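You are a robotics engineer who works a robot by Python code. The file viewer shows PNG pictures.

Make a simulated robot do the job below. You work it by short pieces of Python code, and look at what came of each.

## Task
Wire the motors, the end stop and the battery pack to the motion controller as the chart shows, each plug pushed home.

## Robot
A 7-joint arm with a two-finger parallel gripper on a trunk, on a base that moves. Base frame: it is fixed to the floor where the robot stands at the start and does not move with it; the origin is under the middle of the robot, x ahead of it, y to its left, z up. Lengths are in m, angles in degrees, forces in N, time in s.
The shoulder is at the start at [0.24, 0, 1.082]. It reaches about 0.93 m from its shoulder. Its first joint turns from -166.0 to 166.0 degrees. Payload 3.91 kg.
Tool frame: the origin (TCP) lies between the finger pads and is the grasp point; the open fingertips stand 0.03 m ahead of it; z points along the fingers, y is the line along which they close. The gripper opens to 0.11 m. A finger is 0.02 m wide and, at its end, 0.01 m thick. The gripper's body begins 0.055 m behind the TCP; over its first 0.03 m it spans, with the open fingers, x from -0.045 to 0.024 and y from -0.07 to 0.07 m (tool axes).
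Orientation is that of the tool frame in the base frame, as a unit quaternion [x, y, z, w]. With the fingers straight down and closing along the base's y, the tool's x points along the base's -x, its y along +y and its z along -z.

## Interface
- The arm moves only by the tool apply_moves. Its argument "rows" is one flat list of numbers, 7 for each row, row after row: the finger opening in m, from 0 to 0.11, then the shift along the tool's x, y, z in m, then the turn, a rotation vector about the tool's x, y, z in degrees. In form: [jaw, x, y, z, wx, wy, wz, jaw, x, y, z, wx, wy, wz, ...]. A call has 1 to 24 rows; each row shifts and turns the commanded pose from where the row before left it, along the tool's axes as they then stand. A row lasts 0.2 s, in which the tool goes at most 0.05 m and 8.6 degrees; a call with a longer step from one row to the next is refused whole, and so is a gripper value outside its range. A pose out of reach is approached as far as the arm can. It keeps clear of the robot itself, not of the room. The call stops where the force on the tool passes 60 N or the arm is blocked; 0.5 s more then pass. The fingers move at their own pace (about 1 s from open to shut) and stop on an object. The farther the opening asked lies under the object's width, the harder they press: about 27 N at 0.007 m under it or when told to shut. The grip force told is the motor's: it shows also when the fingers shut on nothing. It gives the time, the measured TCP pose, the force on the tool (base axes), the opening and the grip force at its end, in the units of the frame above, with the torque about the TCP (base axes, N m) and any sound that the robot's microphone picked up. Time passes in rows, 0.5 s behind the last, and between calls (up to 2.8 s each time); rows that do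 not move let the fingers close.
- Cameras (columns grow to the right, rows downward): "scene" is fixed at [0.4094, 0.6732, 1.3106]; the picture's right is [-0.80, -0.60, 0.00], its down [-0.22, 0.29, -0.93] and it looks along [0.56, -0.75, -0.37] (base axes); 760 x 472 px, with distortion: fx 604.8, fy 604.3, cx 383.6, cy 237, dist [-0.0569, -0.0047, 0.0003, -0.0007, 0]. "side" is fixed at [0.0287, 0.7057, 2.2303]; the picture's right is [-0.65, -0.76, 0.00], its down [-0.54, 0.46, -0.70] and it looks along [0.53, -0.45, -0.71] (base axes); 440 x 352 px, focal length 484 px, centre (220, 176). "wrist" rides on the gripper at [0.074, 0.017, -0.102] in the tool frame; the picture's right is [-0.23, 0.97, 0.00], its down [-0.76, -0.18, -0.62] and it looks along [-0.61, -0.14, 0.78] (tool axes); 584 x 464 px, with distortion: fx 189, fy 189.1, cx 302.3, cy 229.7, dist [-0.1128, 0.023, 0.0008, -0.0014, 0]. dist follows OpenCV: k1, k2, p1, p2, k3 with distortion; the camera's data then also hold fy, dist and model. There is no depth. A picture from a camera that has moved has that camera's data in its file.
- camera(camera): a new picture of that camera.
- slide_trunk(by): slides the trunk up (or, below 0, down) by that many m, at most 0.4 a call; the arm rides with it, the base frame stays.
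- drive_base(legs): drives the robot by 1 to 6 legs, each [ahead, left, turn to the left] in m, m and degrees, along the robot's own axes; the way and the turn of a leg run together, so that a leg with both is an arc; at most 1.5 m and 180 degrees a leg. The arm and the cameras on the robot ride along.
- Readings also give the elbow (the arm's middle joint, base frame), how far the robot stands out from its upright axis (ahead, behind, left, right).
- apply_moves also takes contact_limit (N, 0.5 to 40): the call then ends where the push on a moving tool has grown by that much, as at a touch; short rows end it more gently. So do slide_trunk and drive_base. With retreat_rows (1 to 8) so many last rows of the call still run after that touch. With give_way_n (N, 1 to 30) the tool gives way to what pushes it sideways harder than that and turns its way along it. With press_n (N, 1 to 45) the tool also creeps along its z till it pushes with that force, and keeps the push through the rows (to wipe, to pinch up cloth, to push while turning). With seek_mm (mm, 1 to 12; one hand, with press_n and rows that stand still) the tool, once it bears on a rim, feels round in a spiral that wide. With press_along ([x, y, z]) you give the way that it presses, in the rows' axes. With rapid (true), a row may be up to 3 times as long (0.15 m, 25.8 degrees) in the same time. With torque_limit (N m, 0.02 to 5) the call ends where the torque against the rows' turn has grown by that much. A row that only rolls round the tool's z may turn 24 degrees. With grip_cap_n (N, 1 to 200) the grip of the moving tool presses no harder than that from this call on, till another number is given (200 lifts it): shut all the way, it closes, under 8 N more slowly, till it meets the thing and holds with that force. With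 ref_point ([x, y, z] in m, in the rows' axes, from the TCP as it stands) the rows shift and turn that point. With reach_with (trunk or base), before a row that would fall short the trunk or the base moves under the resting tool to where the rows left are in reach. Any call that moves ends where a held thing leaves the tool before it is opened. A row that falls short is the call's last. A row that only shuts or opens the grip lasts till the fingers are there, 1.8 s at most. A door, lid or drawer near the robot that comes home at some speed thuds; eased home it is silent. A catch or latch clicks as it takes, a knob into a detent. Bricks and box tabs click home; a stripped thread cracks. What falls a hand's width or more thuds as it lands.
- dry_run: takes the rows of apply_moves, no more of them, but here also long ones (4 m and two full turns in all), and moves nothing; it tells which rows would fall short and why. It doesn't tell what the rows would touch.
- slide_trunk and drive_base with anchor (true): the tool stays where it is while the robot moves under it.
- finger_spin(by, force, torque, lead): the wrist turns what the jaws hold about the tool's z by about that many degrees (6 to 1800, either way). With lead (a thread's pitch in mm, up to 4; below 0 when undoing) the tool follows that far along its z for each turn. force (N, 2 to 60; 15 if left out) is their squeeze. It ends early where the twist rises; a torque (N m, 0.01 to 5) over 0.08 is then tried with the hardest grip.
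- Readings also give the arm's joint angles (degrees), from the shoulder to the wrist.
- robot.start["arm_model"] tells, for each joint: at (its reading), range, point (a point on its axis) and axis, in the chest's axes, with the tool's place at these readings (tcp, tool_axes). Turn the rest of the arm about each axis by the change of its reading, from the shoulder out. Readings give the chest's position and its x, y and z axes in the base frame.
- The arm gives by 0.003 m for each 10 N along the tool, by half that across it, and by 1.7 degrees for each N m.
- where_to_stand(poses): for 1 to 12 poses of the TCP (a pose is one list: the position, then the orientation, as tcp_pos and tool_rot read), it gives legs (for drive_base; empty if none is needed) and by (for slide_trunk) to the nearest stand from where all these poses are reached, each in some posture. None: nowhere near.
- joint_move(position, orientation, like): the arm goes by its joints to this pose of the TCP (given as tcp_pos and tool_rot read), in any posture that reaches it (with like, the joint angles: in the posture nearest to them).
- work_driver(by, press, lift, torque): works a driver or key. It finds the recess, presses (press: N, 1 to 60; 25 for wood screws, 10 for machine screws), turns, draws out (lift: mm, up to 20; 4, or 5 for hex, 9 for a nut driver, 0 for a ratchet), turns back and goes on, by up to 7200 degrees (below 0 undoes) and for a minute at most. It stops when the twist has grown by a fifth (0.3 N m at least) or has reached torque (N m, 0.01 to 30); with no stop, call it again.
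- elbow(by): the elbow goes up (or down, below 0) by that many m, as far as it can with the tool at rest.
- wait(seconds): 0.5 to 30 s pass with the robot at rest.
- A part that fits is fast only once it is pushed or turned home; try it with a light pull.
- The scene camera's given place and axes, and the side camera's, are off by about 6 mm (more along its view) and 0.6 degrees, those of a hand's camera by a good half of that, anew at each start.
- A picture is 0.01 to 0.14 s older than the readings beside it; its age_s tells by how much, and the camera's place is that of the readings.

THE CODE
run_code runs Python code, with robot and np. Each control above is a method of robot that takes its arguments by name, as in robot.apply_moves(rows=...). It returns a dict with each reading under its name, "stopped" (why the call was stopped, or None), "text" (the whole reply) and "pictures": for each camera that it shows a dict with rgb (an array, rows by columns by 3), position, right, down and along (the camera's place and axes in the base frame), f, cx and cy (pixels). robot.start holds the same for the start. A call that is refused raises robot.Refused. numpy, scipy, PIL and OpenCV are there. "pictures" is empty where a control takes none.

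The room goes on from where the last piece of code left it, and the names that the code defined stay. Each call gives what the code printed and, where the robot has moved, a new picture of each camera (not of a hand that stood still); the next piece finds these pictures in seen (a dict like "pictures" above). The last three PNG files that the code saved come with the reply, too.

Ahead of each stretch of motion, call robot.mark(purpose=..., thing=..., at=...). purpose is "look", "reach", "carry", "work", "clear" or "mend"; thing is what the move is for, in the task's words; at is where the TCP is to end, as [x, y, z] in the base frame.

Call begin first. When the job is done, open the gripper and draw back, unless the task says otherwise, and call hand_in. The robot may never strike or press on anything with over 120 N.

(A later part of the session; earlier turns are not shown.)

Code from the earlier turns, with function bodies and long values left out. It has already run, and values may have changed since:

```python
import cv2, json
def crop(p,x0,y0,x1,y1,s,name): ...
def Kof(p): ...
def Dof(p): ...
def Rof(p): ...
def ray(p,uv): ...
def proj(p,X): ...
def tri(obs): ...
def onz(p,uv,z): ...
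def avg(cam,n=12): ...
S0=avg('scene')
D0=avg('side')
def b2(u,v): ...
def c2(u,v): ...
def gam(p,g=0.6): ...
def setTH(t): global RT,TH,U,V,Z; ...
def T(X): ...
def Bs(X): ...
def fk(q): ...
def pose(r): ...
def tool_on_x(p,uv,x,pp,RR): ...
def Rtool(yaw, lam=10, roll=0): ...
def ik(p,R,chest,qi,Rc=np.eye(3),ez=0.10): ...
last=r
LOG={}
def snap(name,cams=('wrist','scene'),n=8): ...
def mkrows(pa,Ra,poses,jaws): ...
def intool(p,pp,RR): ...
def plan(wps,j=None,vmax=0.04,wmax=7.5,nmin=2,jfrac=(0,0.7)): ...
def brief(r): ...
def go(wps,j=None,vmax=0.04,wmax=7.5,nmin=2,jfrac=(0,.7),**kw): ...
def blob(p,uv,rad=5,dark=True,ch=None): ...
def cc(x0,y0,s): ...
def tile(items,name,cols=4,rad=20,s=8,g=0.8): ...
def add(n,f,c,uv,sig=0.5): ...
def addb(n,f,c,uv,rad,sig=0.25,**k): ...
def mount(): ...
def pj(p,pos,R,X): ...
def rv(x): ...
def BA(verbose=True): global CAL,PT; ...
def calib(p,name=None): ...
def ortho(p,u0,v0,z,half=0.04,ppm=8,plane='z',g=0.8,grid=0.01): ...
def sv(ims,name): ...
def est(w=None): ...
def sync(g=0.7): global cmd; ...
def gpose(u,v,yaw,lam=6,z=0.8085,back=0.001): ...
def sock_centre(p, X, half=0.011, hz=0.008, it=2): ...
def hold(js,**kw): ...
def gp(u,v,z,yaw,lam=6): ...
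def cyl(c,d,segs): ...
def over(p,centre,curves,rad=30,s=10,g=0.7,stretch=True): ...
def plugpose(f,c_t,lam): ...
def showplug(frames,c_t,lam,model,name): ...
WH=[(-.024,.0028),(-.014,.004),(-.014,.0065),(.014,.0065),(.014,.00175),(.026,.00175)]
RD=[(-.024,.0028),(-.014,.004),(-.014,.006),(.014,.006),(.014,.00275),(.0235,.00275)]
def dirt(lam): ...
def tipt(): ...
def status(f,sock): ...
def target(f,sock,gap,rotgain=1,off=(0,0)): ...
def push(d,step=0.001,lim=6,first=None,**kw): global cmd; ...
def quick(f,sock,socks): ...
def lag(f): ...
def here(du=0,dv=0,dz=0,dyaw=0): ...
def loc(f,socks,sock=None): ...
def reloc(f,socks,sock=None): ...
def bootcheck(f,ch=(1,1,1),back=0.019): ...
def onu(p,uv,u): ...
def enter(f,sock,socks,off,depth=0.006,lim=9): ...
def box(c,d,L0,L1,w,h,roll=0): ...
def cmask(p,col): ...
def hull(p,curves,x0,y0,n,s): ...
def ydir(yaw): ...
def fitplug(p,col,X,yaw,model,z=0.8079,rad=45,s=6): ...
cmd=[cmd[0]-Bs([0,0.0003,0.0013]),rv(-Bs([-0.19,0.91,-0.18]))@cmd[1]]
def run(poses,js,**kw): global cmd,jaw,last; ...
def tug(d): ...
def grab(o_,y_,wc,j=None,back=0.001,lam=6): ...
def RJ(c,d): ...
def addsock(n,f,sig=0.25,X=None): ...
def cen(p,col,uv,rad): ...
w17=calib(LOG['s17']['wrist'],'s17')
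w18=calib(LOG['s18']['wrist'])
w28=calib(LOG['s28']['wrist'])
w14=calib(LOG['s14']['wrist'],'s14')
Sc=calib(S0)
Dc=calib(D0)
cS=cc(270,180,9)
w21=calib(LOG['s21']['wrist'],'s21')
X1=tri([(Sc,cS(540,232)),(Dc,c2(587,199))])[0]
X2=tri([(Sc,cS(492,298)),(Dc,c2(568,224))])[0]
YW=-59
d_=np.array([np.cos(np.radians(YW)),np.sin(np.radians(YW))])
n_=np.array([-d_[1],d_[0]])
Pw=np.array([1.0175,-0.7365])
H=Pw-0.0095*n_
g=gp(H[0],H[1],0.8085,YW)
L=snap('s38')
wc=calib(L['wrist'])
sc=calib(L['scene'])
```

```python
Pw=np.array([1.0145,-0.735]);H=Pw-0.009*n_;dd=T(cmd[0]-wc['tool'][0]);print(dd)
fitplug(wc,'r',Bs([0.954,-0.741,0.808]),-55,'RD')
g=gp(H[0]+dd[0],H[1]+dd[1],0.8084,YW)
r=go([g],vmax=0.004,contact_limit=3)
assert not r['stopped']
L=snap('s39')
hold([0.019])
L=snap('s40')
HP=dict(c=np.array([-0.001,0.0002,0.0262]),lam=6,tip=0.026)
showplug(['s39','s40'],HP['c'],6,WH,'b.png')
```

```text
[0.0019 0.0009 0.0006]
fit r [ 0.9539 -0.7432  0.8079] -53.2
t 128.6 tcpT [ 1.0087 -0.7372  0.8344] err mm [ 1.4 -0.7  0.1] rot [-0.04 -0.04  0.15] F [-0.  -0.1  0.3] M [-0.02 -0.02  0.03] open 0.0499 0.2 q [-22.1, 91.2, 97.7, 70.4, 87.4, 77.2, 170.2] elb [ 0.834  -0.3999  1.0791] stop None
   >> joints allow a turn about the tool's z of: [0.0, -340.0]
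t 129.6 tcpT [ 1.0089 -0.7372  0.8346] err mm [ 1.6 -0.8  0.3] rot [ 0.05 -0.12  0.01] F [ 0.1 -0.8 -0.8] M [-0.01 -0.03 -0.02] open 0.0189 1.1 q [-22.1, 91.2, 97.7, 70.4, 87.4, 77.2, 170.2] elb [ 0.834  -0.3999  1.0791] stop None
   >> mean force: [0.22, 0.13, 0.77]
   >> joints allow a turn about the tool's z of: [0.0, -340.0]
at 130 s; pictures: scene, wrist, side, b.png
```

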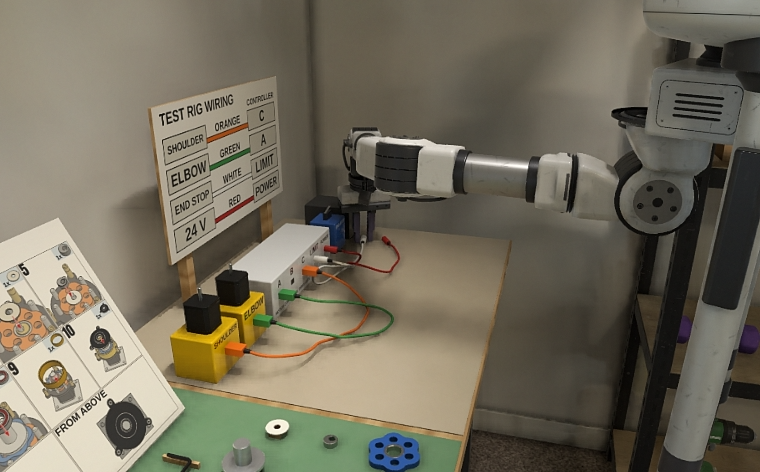

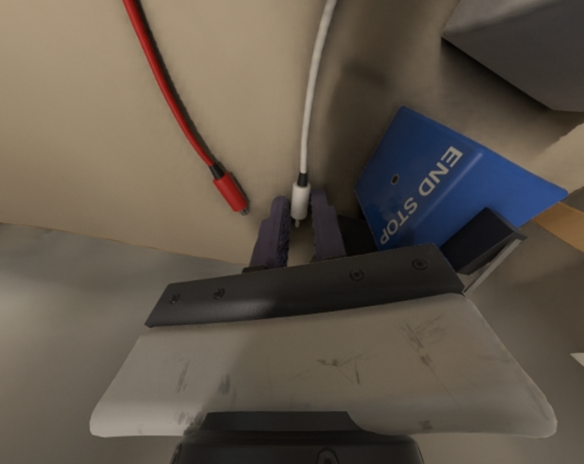

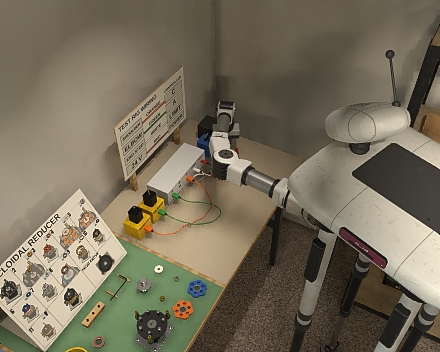

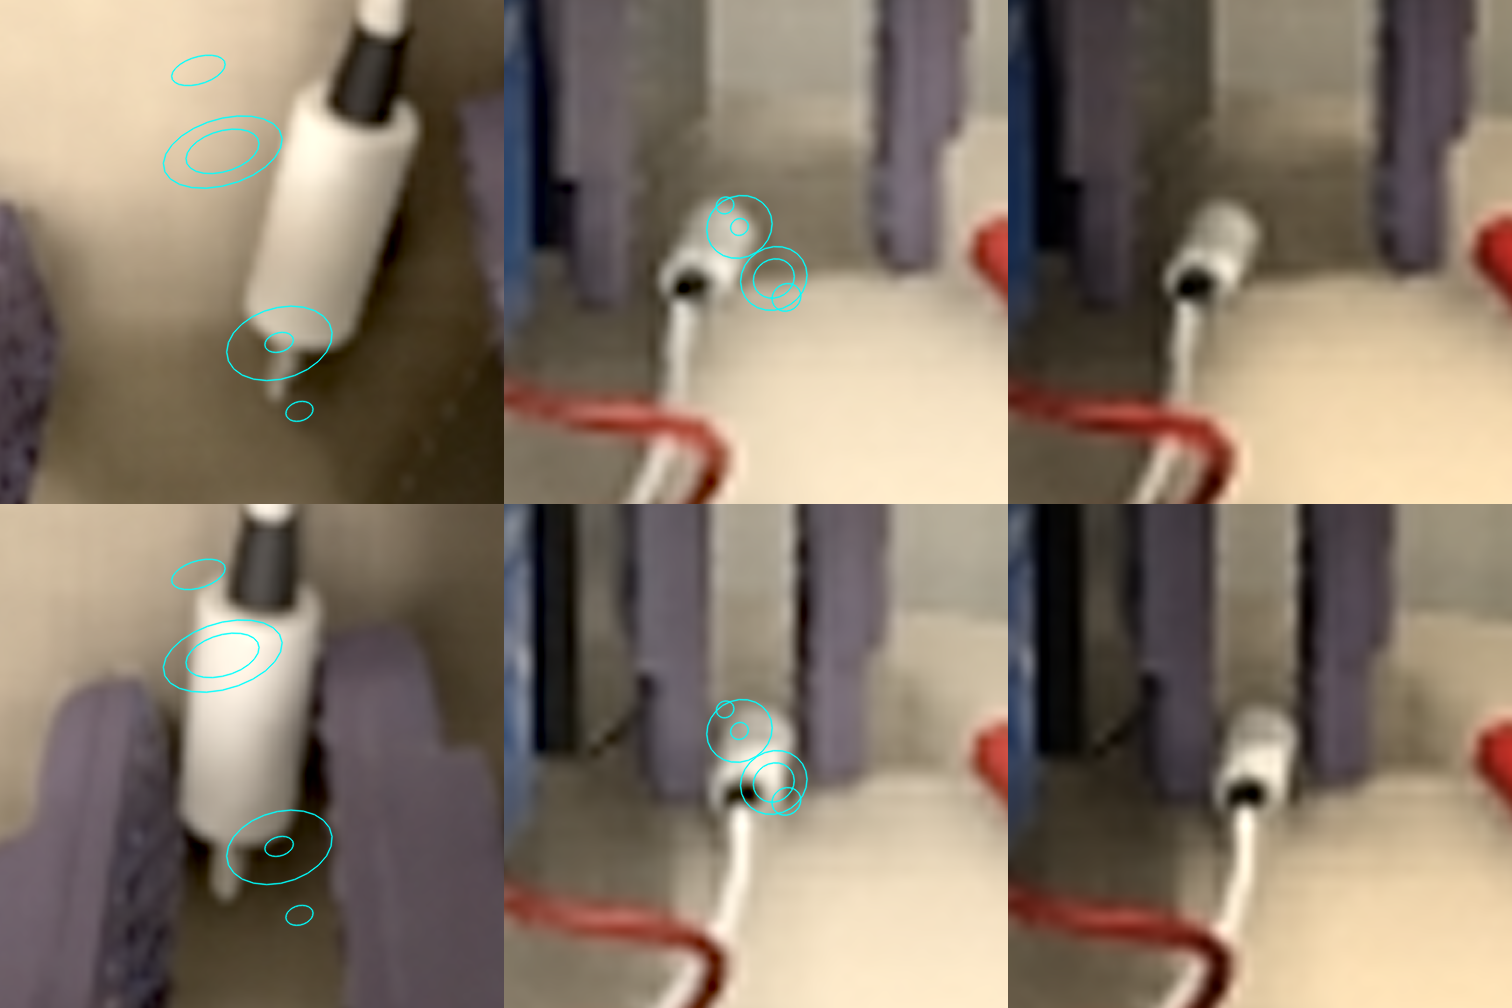

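```python
q1=here(*(-0.001*d_));q2=here(*(-0.0035*d_));q3=here(*(-0.0062*d_))
robot.mark(purpose='reach',thing='other plug of the white lead',at=q3[0].tolist())
r=run([tuple(cmd),q1,q2,q3],[0.023]*4)
L=snap('s41')
showplug(['s41'],HP['c'],6,WH,'b.png')
```

```text
t 131.1 tcpT [ 1.0031 -0.7311  0.8335] err mm [-1.   0.1 -0.8] rot [ 0.05 -0.12  0.01] F [0.  0.1 0.6] M [-0.    0.02  0.03] open 0.0233 0.1 q [-23.3, 91.3, 97.9, 72.4, 87.6, 77.0, 169.4] elb [ 0.8334 -0.3908  1.0786] stop None
   >> joints allow a turn about the tool's z of: [0.0, -340.0]
at 131 s; pictures: scene, wrist, side, b.png
```

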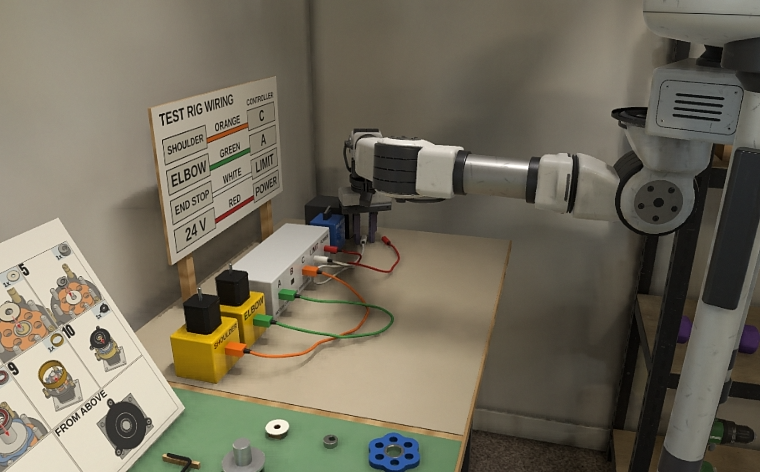

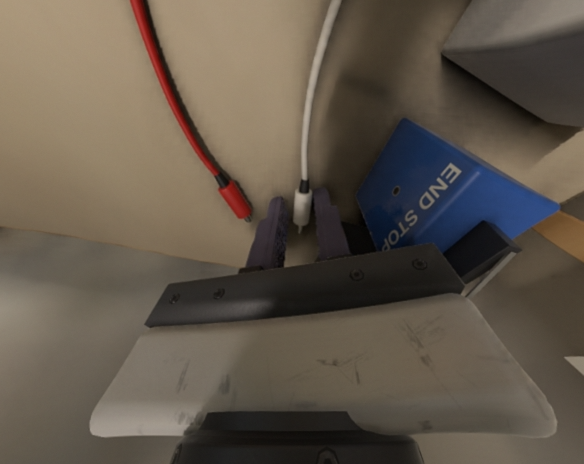

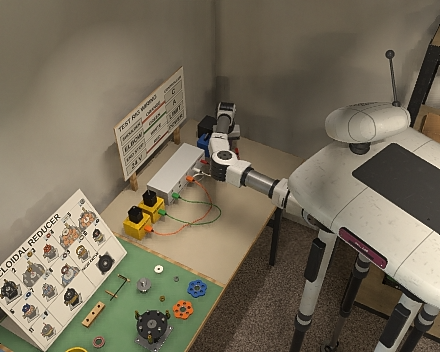

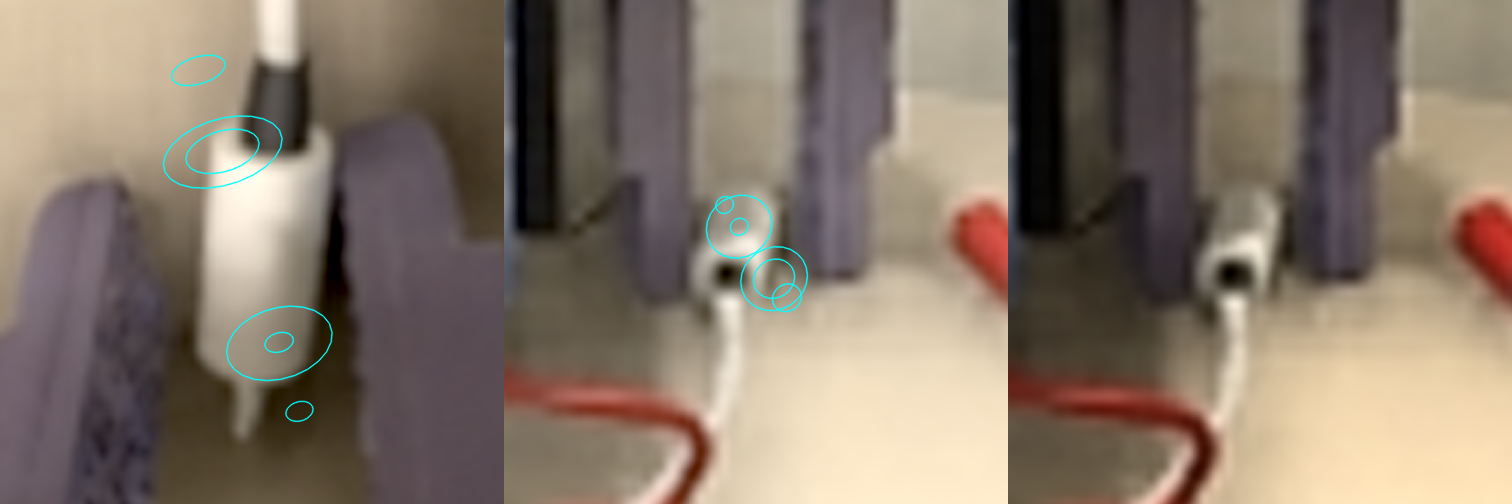

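```python
r=hold([0.0])
L=snap('s42')
showplug(['s42'],HP['c'],6,WH,'b.png')
```

```text
t 132.1 tcpT [ 1.0033 -0.731   0.8334] err mm [-0.9  0.1 -0.9] rot [ 0.05 -0.12  0.01] F [-0.3  0.2  0.3] M [-0.02  0.02 -0.02] open 0.0117 27.0 q [-23.3, 91.3, 97.9, 72.3, 87.6, 77.0, 169.4] elb [ 0.8334 -0.3908  1.0786] stop None
   >> mean force: [0.02, -0.09, 0.06]
   >> joints allow a turn about the tool's z of: [0.0, -340.0]
at 132 s; pictures: scene, wrist, side, b.png
```

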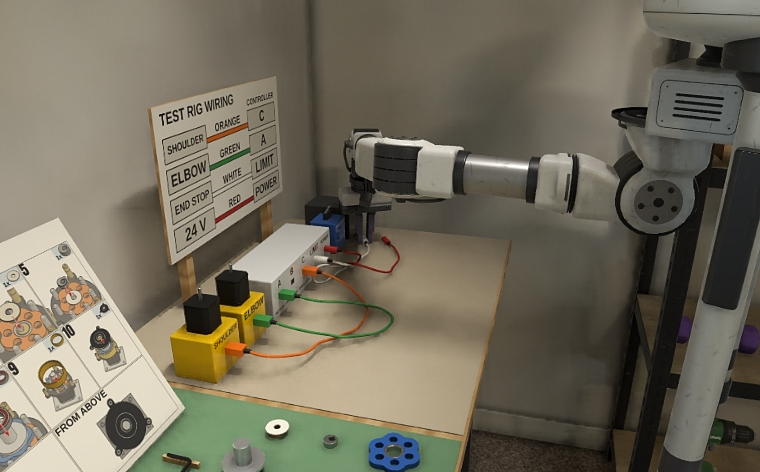

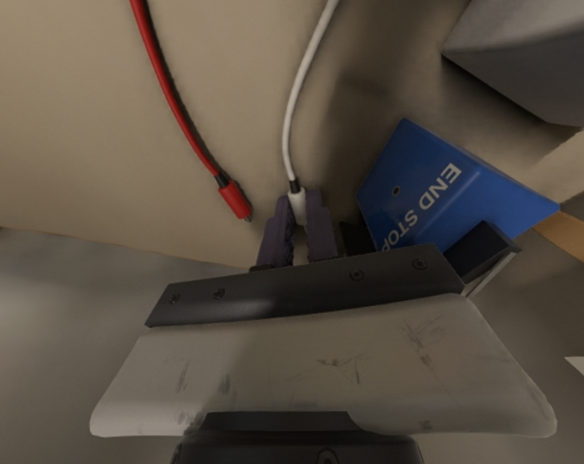

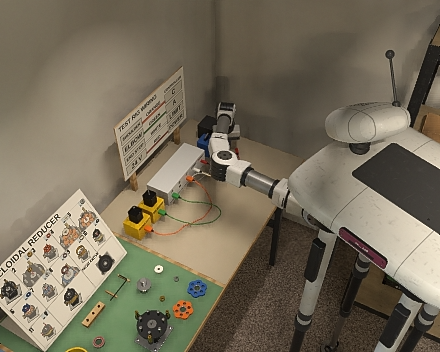

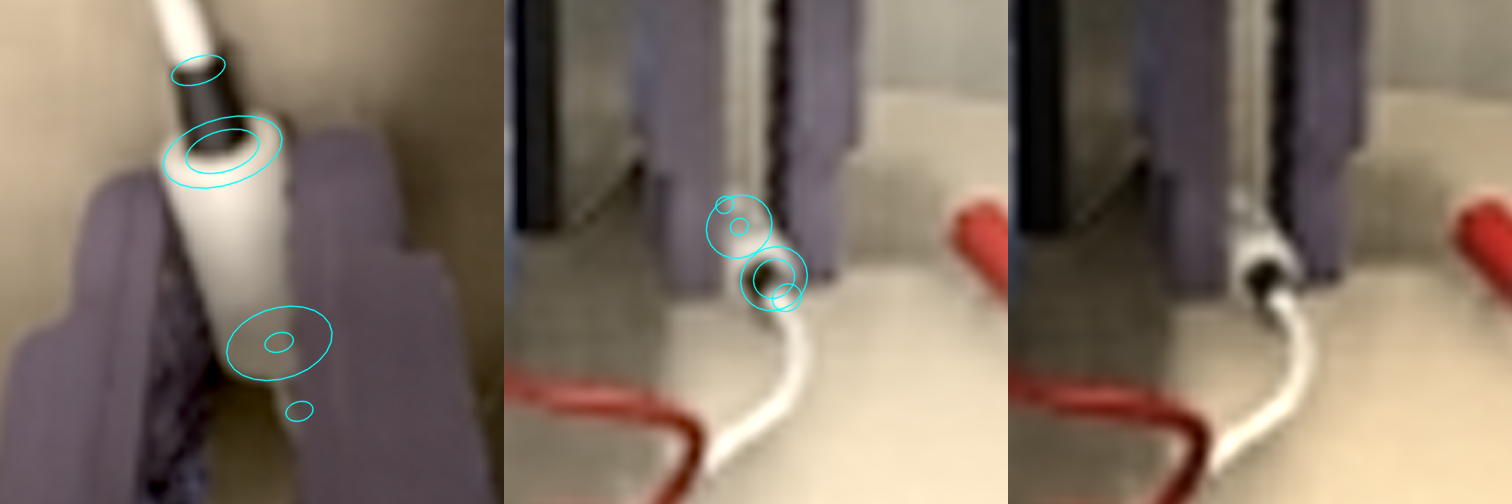

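```python
PT['ES']=Bs([1.0466,-0.6852,0.8408]);PT['BAT']=Bs([1.0466,-0.787,0.8408])
s=T(PT['ES'])
wp=[gp(0.998,-0.727,0.832,-50),gp(0.992,-0.70,0.846,-20),gp(s[0]-0.027-0.016,s[1]+0.005,s[2]+0.001,0)]
robot.mark(purpose='carry',thing='plug of the white lead, to the end stop',at=wp[-1][0].tolist())
r=go(wp,vmax=0.016,wmax=7)
snap('s43');loc('s43',[],'ES');L=LOG['s43'];bootcheck('s43')
w43=calib(L['wrist'],'s43')
sv([[ortho(w43,1.0466,-0.70,0.8408,half=.14,ppm=5.5,plane='u',g=.5)[480:1060]]],'a.png')
showplug(['s43'],HP['c'],6,WH,'b.png')
```

```text
t 134.9 tcpT [ 1.0022 -0.6807  0.8686] err mm [ 1.4 -0.5  0.9] rot [-0.16  0.08 -0.12] F [ 0.8  0.  -0.5] M [ 0.01  0.03 -0.04] open 0.0117 26.1 q [-29.5, 97.1, 99.0, 81.1, 87.1, 80.2, 108.2] elb [ 0.8319 -0.3528  1.1139] stop None
   >> joints allow a turn about the tool's z of: [60.0, -280.0]
loc [0. 0. 0. 0. 0. 0.] 0.0
tip-socket mm [-14.87   3.84   1.71] rot [-0.23  0.08 -0.11]
s43 boot dz mm -0.67 width 5.7 boot z 0.8419
at 135 s; pictures: scene, wrist, side, a.png, b.png
```

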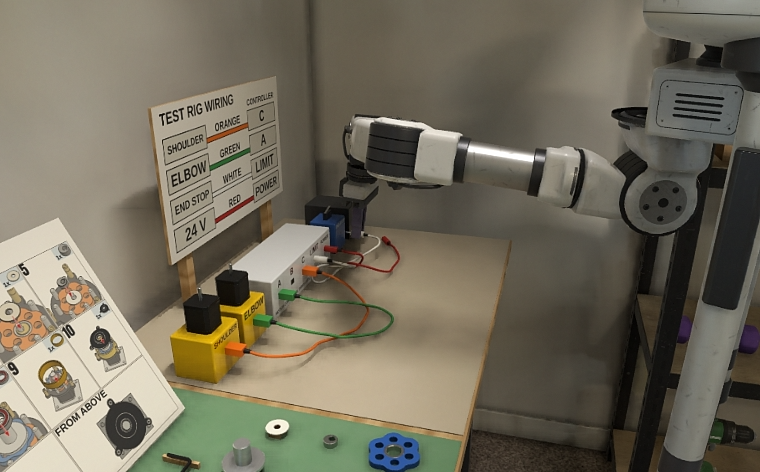

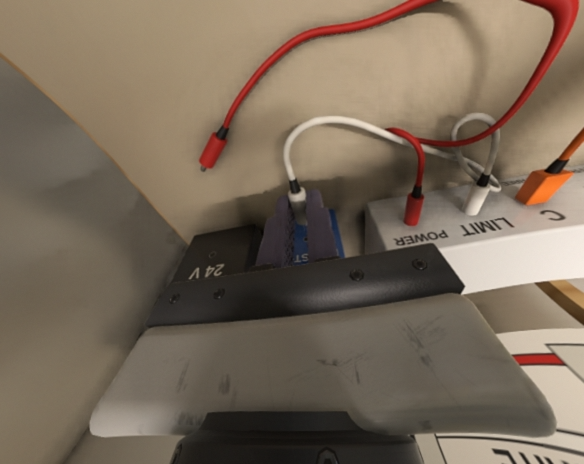

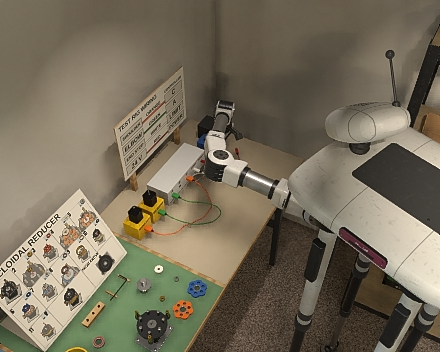

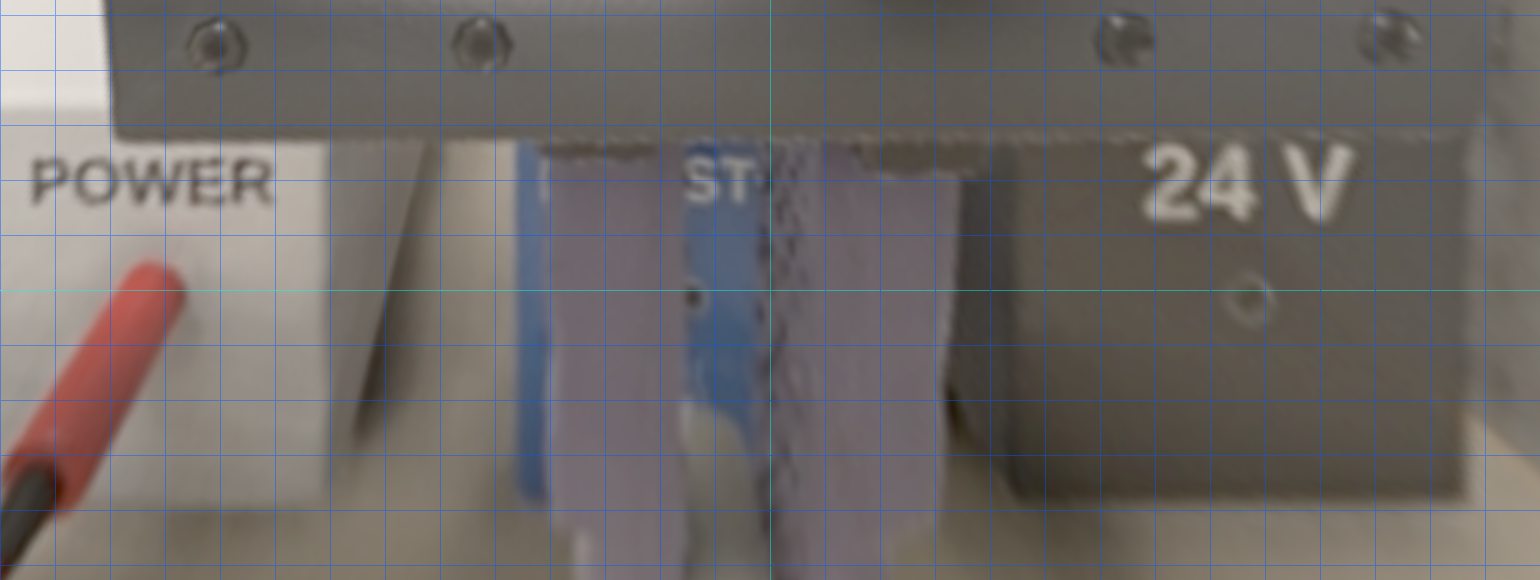

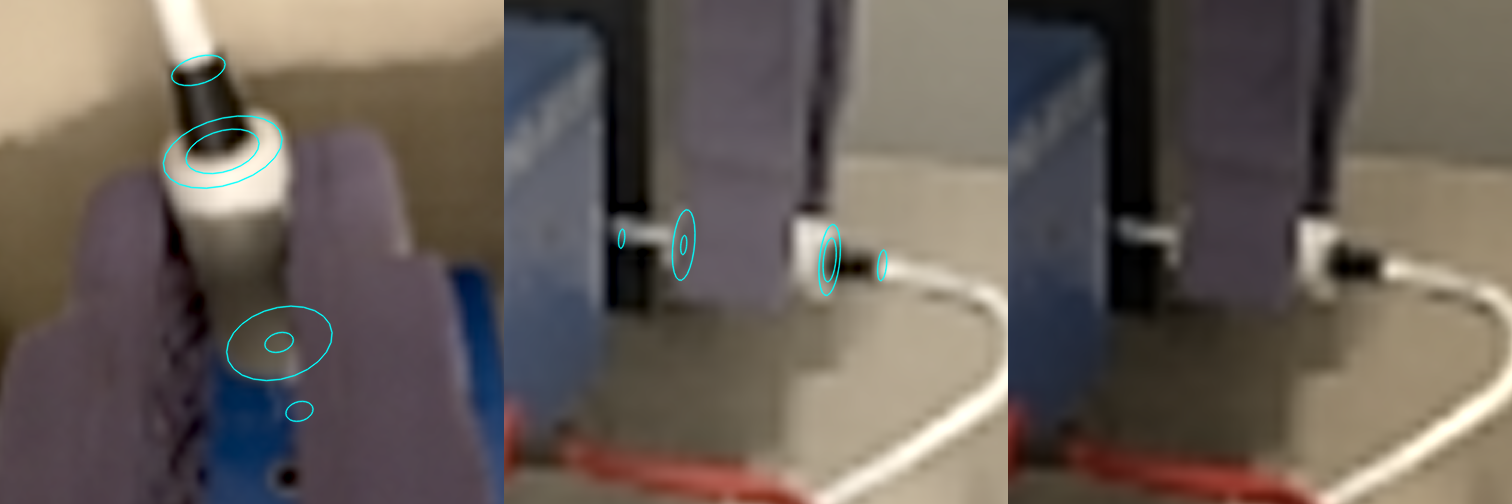

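```python
def patch(p,t,hv,hz,st=0.0002):
    a=np.arange(-hv,hv+1e-6,st);b=np.arange(-hz,hz+1e-6,st);A,B=np.meshgrid(a,b)
    uv=proj(p,Bs(np.stack([np.full_like(A,t[0]),t[1]+A,t[2]+B],-1).reshape(-1,3))).reshape(*A.shape,2).astype(np.float32)
    return cv2.remap(p['rgbf'].mean(2),uv[...,0],uv[...,1],cv2.INTER_CUBIC)
TPL={}
def mktpl(n,f,t,hv,hz): PT[n]=Bs(t);TPL[n]=(patch(calib(LOG[f]['wrist'],f),t,hv,hz),hv,hz)
addsock0=addsock
def addsock(n,f,sig=0.25,X=None):
    if n not in TPL: return addsock0(n,f,sig,X)
    wc=calib(LOG[f]['wrist']);tp,hv,hz=TPL[n];t=T(PT[n]).copy();big=patch(wc,t,hv+.005,hz+.005)
    c=cv2.matchTemplate(big,tp,cv2.TM_CCOEFF_NORMED);j,i=np.unravel_index(c.argmax(),c.shape)
    t[1]+=i*.0002-.005;t[2]+=j*.0002-.005;uv=proj(wc,Bs(t))[0];print(n,f,uv,t,round(float(c.max()),3));add(n,f,'wrist',uv,sig if c.max()>.75 else 3)
mktpl('POWt','s20',np.array([1.0466,-0.5874,0.860]),0.024,0.0055)
mktpl('LIMt','s14',np.array([1.0466,-0.531,0.860]),0.022,0.007)
reloc('s43',['POWt','LIMt'],'ES');bootcheck('s43')
w43=calib(LOG['s43']['wrist'],'s43');sc=calib(LOG['s43']['scene'])
c,d=plugpose('s43',HP['c'],6)
def stretch(im):
    lo,hi=np.percentile(im,1),np.percentile(im,99.5);return np.clip((im-lo)/(hi-lo)*255,0,255).astype(np.uint8)
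def showpatch(p,t,h=0.01):
    im=cv2.cvtColor(stretch(patch(p,t,h,h,h/250))[::-1,::-1][:500,:500].copy(),cv2.COLOR_GRAY2RGB)
    for r_ in(0.002,0.004):cv2.circle(im,(250,250),int(r_/h*250),(0,255,255),1)
    return im
sv([[showpatch(w43,T(PT['ES'])),showpatch(w43,T(PT['BAT'])),ortho(sc,*T(c),half=.03125,ppm=8,plane='v',g=.5)]],'a.png')
```

```text
POWt s43 [418.6403 236.2108] [ 1.0466 -0.589   0.8586] 0.873
LIMt s43 [482.9602 224.7987] [ 1.0466 -0.532   0.8586] 0.929
loc [-0.07  0.98  0.6   0.04 -0.01 -0.01] 3.27
tip-socket mm [-14.58   4.79   2.32] rot [-0.2   0.06 -0.12]
s43 boot dz mm -0.81 width 5.7 boot z 0.8424
at 135 s; pictures: a.png
```

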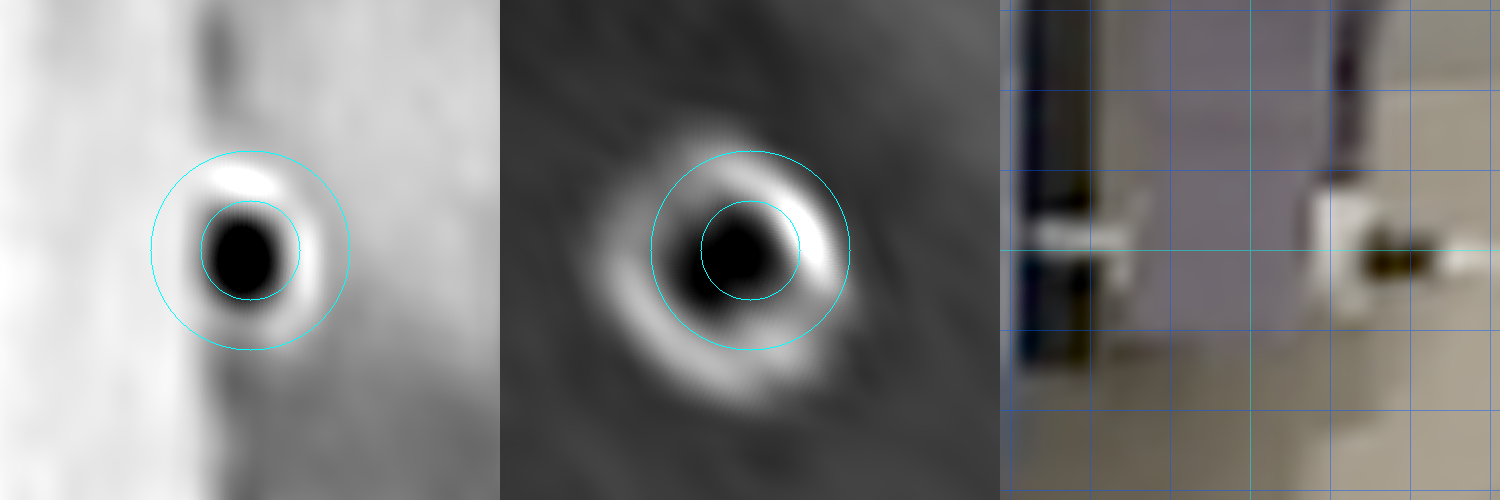

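```python
PT['ES']=Bs([1.0464,-0.6849,0.8407]);PT['BAT']=Bs([1.0459,-0.7853,0.8407])
mktpl('BATt','s43',T(PT['BAT']),0.008,0.008)
mktpl('24t','s43',np.array([1.0459,-0.7853,0.8585]),0.021,0.0065)
mktpl('POWu','s43',np.array([1.0466,-0.5874,0.860]),0.024,0.0055)
HP=dict(c=np.array([-0.001,0.0002,0.0266]),lam=4.2,tip=0.026)
THING='plug of the white lead, into the end stop'
SK=['POWu','24t']
r,e=enter('s43','ES',SK,(0.35,-0.2))
if e[0]>3 and not r['stopped']:
    r=push((12.3-e[0])*1e-3+0.0035,lim=15)
    quick('s44','ES',SK);bootcheck('s44')
    showplug(['s43b','s44'],HP['c'],HP['lam'],WH,'b.png')
else: showplug(['s43a','s43b'],HP['c'],HP['lam'],WH,'b.png')
```

```text
tip-socket mm [-14.35   4.5    2.84] rot [-0.2  -1.74 -0.12]
t 136.4 tcpT [ 1.0121 -0.6842  0.8647] err mm [ 0.1  0.3 -0.8] rot [-0.4  -0.01 -0.26] F [-0.   0.2 -0.3] M [-0.03 -0.01 -0.03] open 0.0117 26.6 q [-27.7, 96.1, 98.9, 76.4, 85.7, 81.2, 111.4] elb [ 0.8325 -0.3641  1.1114] stop None
   >> joints allow a turn about the tool's z of: [60.0, -280.0]
POWu s43a [429.5145 229.5097] [ 1.0466 -0.5866  0.8572] 0.964
24t s43a [202.4551 265.2104] [ 1.0459 -0.7879  0.8557] 0.987
loc [ 1.47  0.53  1.04  0.05 -0.02 -0.03] 6.46
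tip-socket mm [-3.95  0.21 -1.33] rot [-0.14 -0.05 -0.22]
s43a boot dz mm 0.05 width 5.8 boot z 0.8394
tip-socket mm [-3.95  0.21 -1.33] rot [-0.14 -0.05 -0.22]
t 138.9 tcpT [ 1.022  -0.6844  0.8647] err mm [ 0.  -0.1 -1.9] rot [-0.01  0.26 -0.13] F [-2.9  1.9 -2.3] M [0.02 0.13 0.04] open 0.0117 26.6 q [-26.7, 96.0, 99.0, 73.7, 85.5, 81.7, 112.8] elb [ 0.8322 -0.3668  1.1106] stop None
   >> joints allow a turn about the tool's z of: [50.0, -300.0]
POWu s43b [430.6857 221.3886] [ 1.0466 -0.587   0.858 ] 0.974
24t s43b [196.7006 259.8763] [ 1.0459 -0.7863  0.8571] 0.993
loc [ 0.28  0.24  1.16  0.05 -0.01 -0.04] 2.85
tip-socket mm [ 4.35  0.71 -1.03] rot [ 0.19  0.16 -0.03]
s43b boot dz mm 0.13 width 6.3 boot z 0.8399
t 141.6 tcpT [ 1.0295 -0.6834  0.8659] err mm [-4.   0.9 -0.7] rot [-0.03  0.73 -0.24] F [-15.1   4.6  -0.9] M [0.12 0.33 0.08] open 0.0117 27.3 q [-25.6, 95.6, 99.0, 70.5, 84.9, 82.3, 115.0] elb [ 0.8304 -0.3761  1.1064] stop None
   >> joints allow a turn about the tool's z of: [50.0, -290.0]
   >> heard: snap
POWu s44 [433.4078 212.3352] [ 1.0466 -0.5862  0.858 ] 0.971
24t s44 [191.1024 253.8518] [ 1.0459 -0.7859  0.8567] 0.99
loc [ 1.14 -0.24  0.71  0.   -0.02 -0.05] 3.39
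tip-socket mm [12.8   0.67 -1.02] rot [ 0.23  0.63 -0.12]
s44 boot dz mm -0.3 width 5.5 boot z 0.8399
at 142 s; pictures: scene, wrist, side, b.png
```

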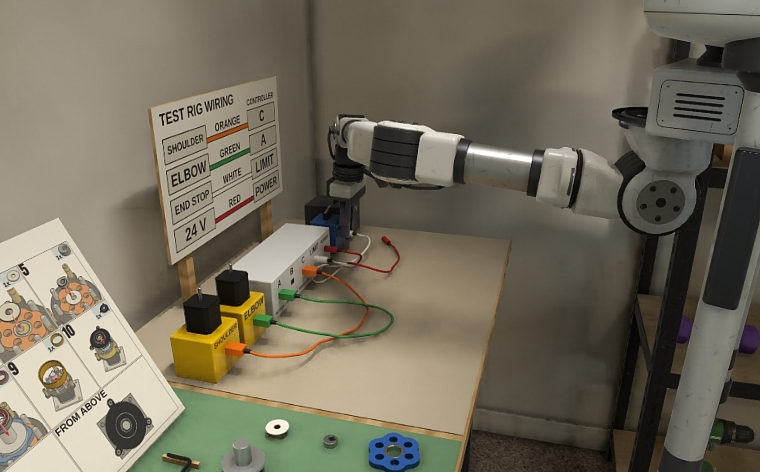

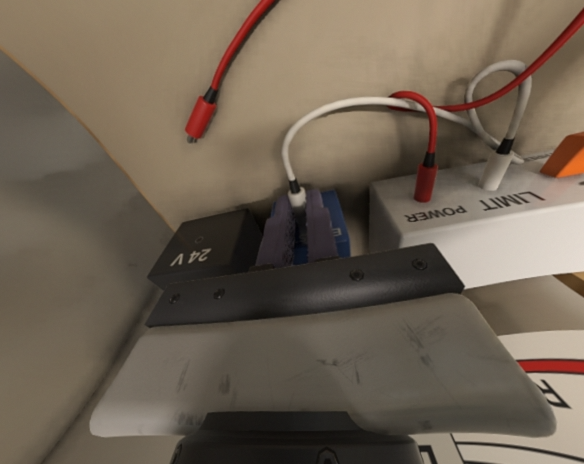

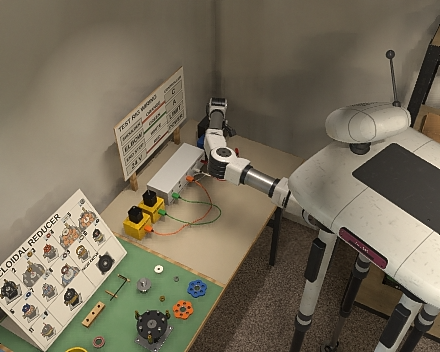

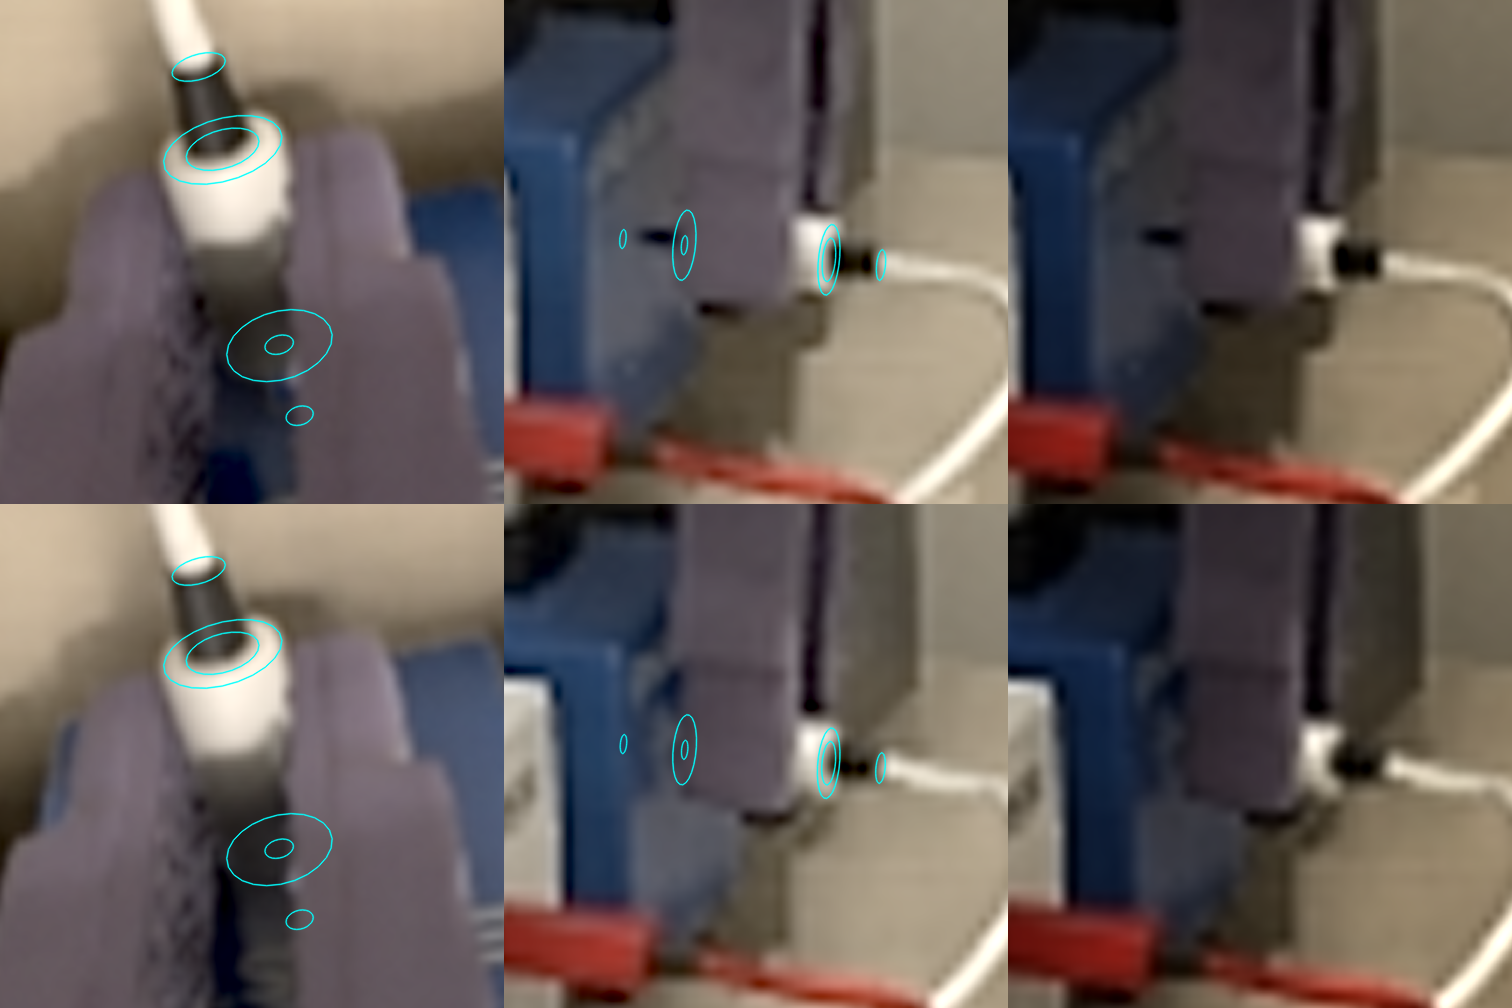

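```python
r=tug(0.0063)
if T(r['mean force'])[0]<1.5: r=tug((3.5-T(r['mean force'])[0])/3500)
e,a=quick('s45','ES',SK)
assert e[0]>12 and T(r['mean force'])[0]>1.5
t,y0=fitplug(calib(LOG['s45']['wrist'],'s45'),'r',Bs([0.955,-0.742,0.808]),-54,'RD')
assert np.linalg.norm(t[:2]-[0.955,-0.742])<0.008 and abs(y0+54)<6
g=gpose(t[0]-0.001,t[1],-54,6,0.8082,0.0015)
robot.mark(purpose='clear',thing='plug of the white lead',at=here(-0.008,0,0.028)[0].tolist())
hold([0.034])
robot.mark(purpose='reach',thing='other plug of the red lead',at=g[0].tolist())
r=go([here(-0.008,0,0.028),gp(0.985,-0.72,0.872,-28),gp(t[0]+.002,t[1],0.848,-51),(g[0]+Z*0.016,g[1])],vmax=0.022,wmax=7.5)
L=snap('s46');sync(0.5);wc=calib(L['wrist'])
o_,y_=fitplug(wc,'r',Bs(t),-54,'RD',z=0.8075)
sc=calib(L['scene'])
sv([[over(wc,Bs(o_),cyl(Bs(o_),ydir(y_),RD),36,7),over(sc,PT['ES']-U*.01,cyl(PT['ES']-U*0.014,U,WH),21,12),over(wc,PT['ES']-U*.01,[],36,7,1)]],'a.png')
```

```text
t 142.6 tcpT [ 1.029  -0.6832  0.8656] err mm [ 1.9  1.1 -1. ] rot [-0.2  -0.17 -0.25] F [ 2.4  0.3 -2.9] M [ 0.02  0.03 -0.01] open 0.0117 27.3 q [-26.2, 95.9, 99.0, 72.1, 85.7, 81.5, 114.1] elb [ 0.8331 -0.3732  1.1079] stop None
   >> mean force: [2.37, 0.77, -2.09]
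   >> joints allow a turn about the tool's z of: [50.0, -290.0]
meanF [ 2.4885 -0.1305 -2.09  ]
POWu s45 [433.3786 212.9012] [ 1.0466 -0.5864  0.8578] 0.967
24t s45 [191.4723 253.8429] [ 1.0459 -0.7871  0.8563] 0.989
loc [ 1.27  0.    0.69  0.01 -0.01 -0.04] 3.76
tip-socket mm [12.69  0.67 -0.76] rot [ 0.05 -0.23 -0.15]
fit r [ 0.957  -0.7429  0.8079] -53.6
t 143.4 tcpT [ 1.0285 -0.6842  0.8668] err mm [1.4 0.1 0.2] rot [-0.2  -0.17 -0.25] F [-0.1 -0.3 -0.6] M [ 0.01 -0.01  0.01] open 0.0336 0.0 q [-26.3, 95.9, 99.0, 72.2, 85.6, 81.6, 114.0] elb [ 0.8338 -0.3691  1.1068] stop None
   >> mean force: [0.98, 0.67, -0.96]
   >> joints allow a turn about the tool's z of: [50.0, -290.0]
t 146.0 tcpT [ 0.9544 -0.7385  0.8487] err mm [ 0.9  1.  -1.4] rot [-0.    0.03  0.08] F [ 0.4  0.3 -1.2] M [-0.01  0.   -0.02] open 0.0336 0.1 q [-25.1, 93.6, 97.5, 83.0, 88.0, 77.5, 155.4] elb [ 0.8347 -0.382   1.0967] stop None
   >> joints allow a turn about the tool's z of: [10.0, -330.0]
sync mm [ 0.85  0.11 -1.01] deg [-0.04  0.07  0.09]
fit r [ 0.9551 -0.7422  0.8075] -53.3
at 146 s; pictures: scene, wrist, side, a.png
```

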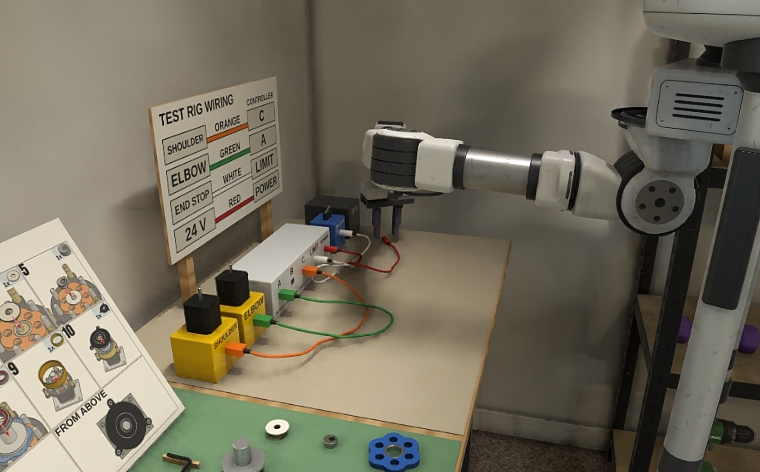

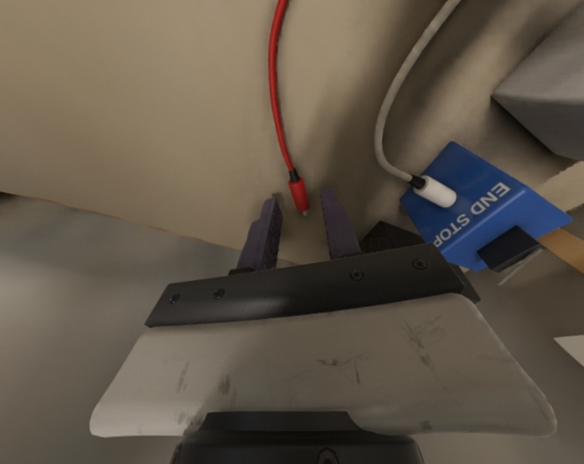

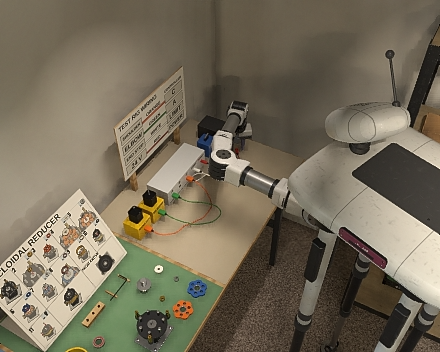

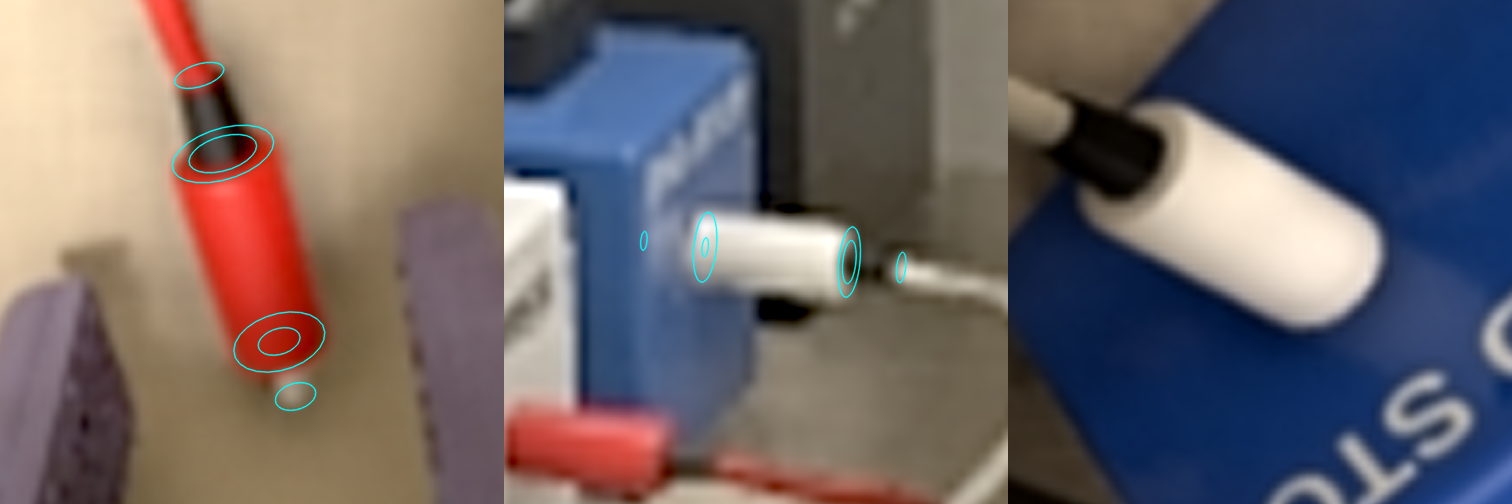

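```python
r=grab(o_,y_,wc,j=0.03,back=0.0015)
assert 0.011<r['opening']<0.013
snap('s47')
s=T(PT['BAT'])
HP=dict(c=np.array([-0.0015,0.0002,0.027]),lam=6,tip=0.0235)
wp=[gp(0.96,-0.747,0.83,-46),gp(0.983,-0.768,0.844,-18),gp(s[0]-0.025-0.016,s[1]+0.007,s[2]+0.001,0)]
robot.mark(purpose='carry',thing='plug of the red lead, to the battery pack',at=wp[-1][0].tolist())
r=go(wp,vmax=0.016,wmax=7)
snap('s48');L=LOG['s48']
mktpl('ESt','s14',np.array([1.0464,-0.685,0.8605]),0.025,0.0055)
reloc('s48',['POWu','ESt'],'BAT');bootcheck('s48')
w48=calib(L['wrist'],'s48');sc=calib(L['scene']);c,d=plugpose('s48',HP['c'],6)
sv([[showpatch(w48,T(PT['BAT'])),ortho(w48,*T(PT['BAT']),half=.05,ppm=5,plane='u',g=.5),ortho(sc,*T(c),half=.03125,ppm=8,plane='v',g=.5)]],'a.png')
showplug(['s47','s48'],HP['c'],6,RD,'b.png')
```

```text
t 147.3 tcpT [ 0.9535 -0.7366  0.833 ] err mm [ 1.3  1.3 -1.1] rot [-0.03  0.21 -0.24] F [-0.2 -0.8 -0.2] M [0.04 0.02 0.07] open 0.0295 0.1 q [-25.4, 92.5, 98.6, 83.6, 89.1, 76.3, 154.8] elb [ 0.8348 -0.3799  1.0866] stop None
   >> joints allow a turn about the tool's z of: [10.0, -330.0]
t 148.1 tcpT [ 0.9535 -0.7366  0.8329] err mm [ 1.3  1.3 -1.2] rot [-0.03  0.21 -0.24] F [-0.3  0.6 -0.5] M [ 0.04 -0.03 -0.01] open 0.0118 26.9 q [-25.4, 92.5, 98.6, 83.6, 89.1, 76.3, 154.8] elb [ 0.8348 -0.3799  1.0866] stop None
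   >> mean force: [0.24, 0.07, -0.09]
   >> joints allow a turn about the tool's z of: [10.0, -330.0]
t 150.5 tcpT [ 1.0012 -0.7776  0.8676] err mm [-0.9  0.7  0. ] rot [-0.42 -0.1  -0.14] F [-0.2  0.1  0.2] M [ 0.01 -0.   -0.03] open 0.0118 27.4 q [-13.6, 95.2, 99.1, 64.0, 87.0, 81.7, 109.3] elb [ 0.8215 -0.4516  1.0998] stop None
   >> joints allow a turn about the tool's z of: [60.0, -280.0]
POWu s48 [533.5606 217.0335] [ 1.0466 -0.5858  0.8588] 0.951
ESt s48 [421.9199 236.8704] [ 1.0464 -0.6836  0.8591] 0.904
loc [ 1.17 -0.93  0.57  0.06 -0.   -0.06] 5.73
tip-socket mm [-16.01   5.68   0.85] rot [-0.32 -0.13 -0.25]
s48 boot dz mm -0.58 width 5.4 boot z 0.8409
at 151 s; pictures: scene, wrist, side, a.png, b.png
```

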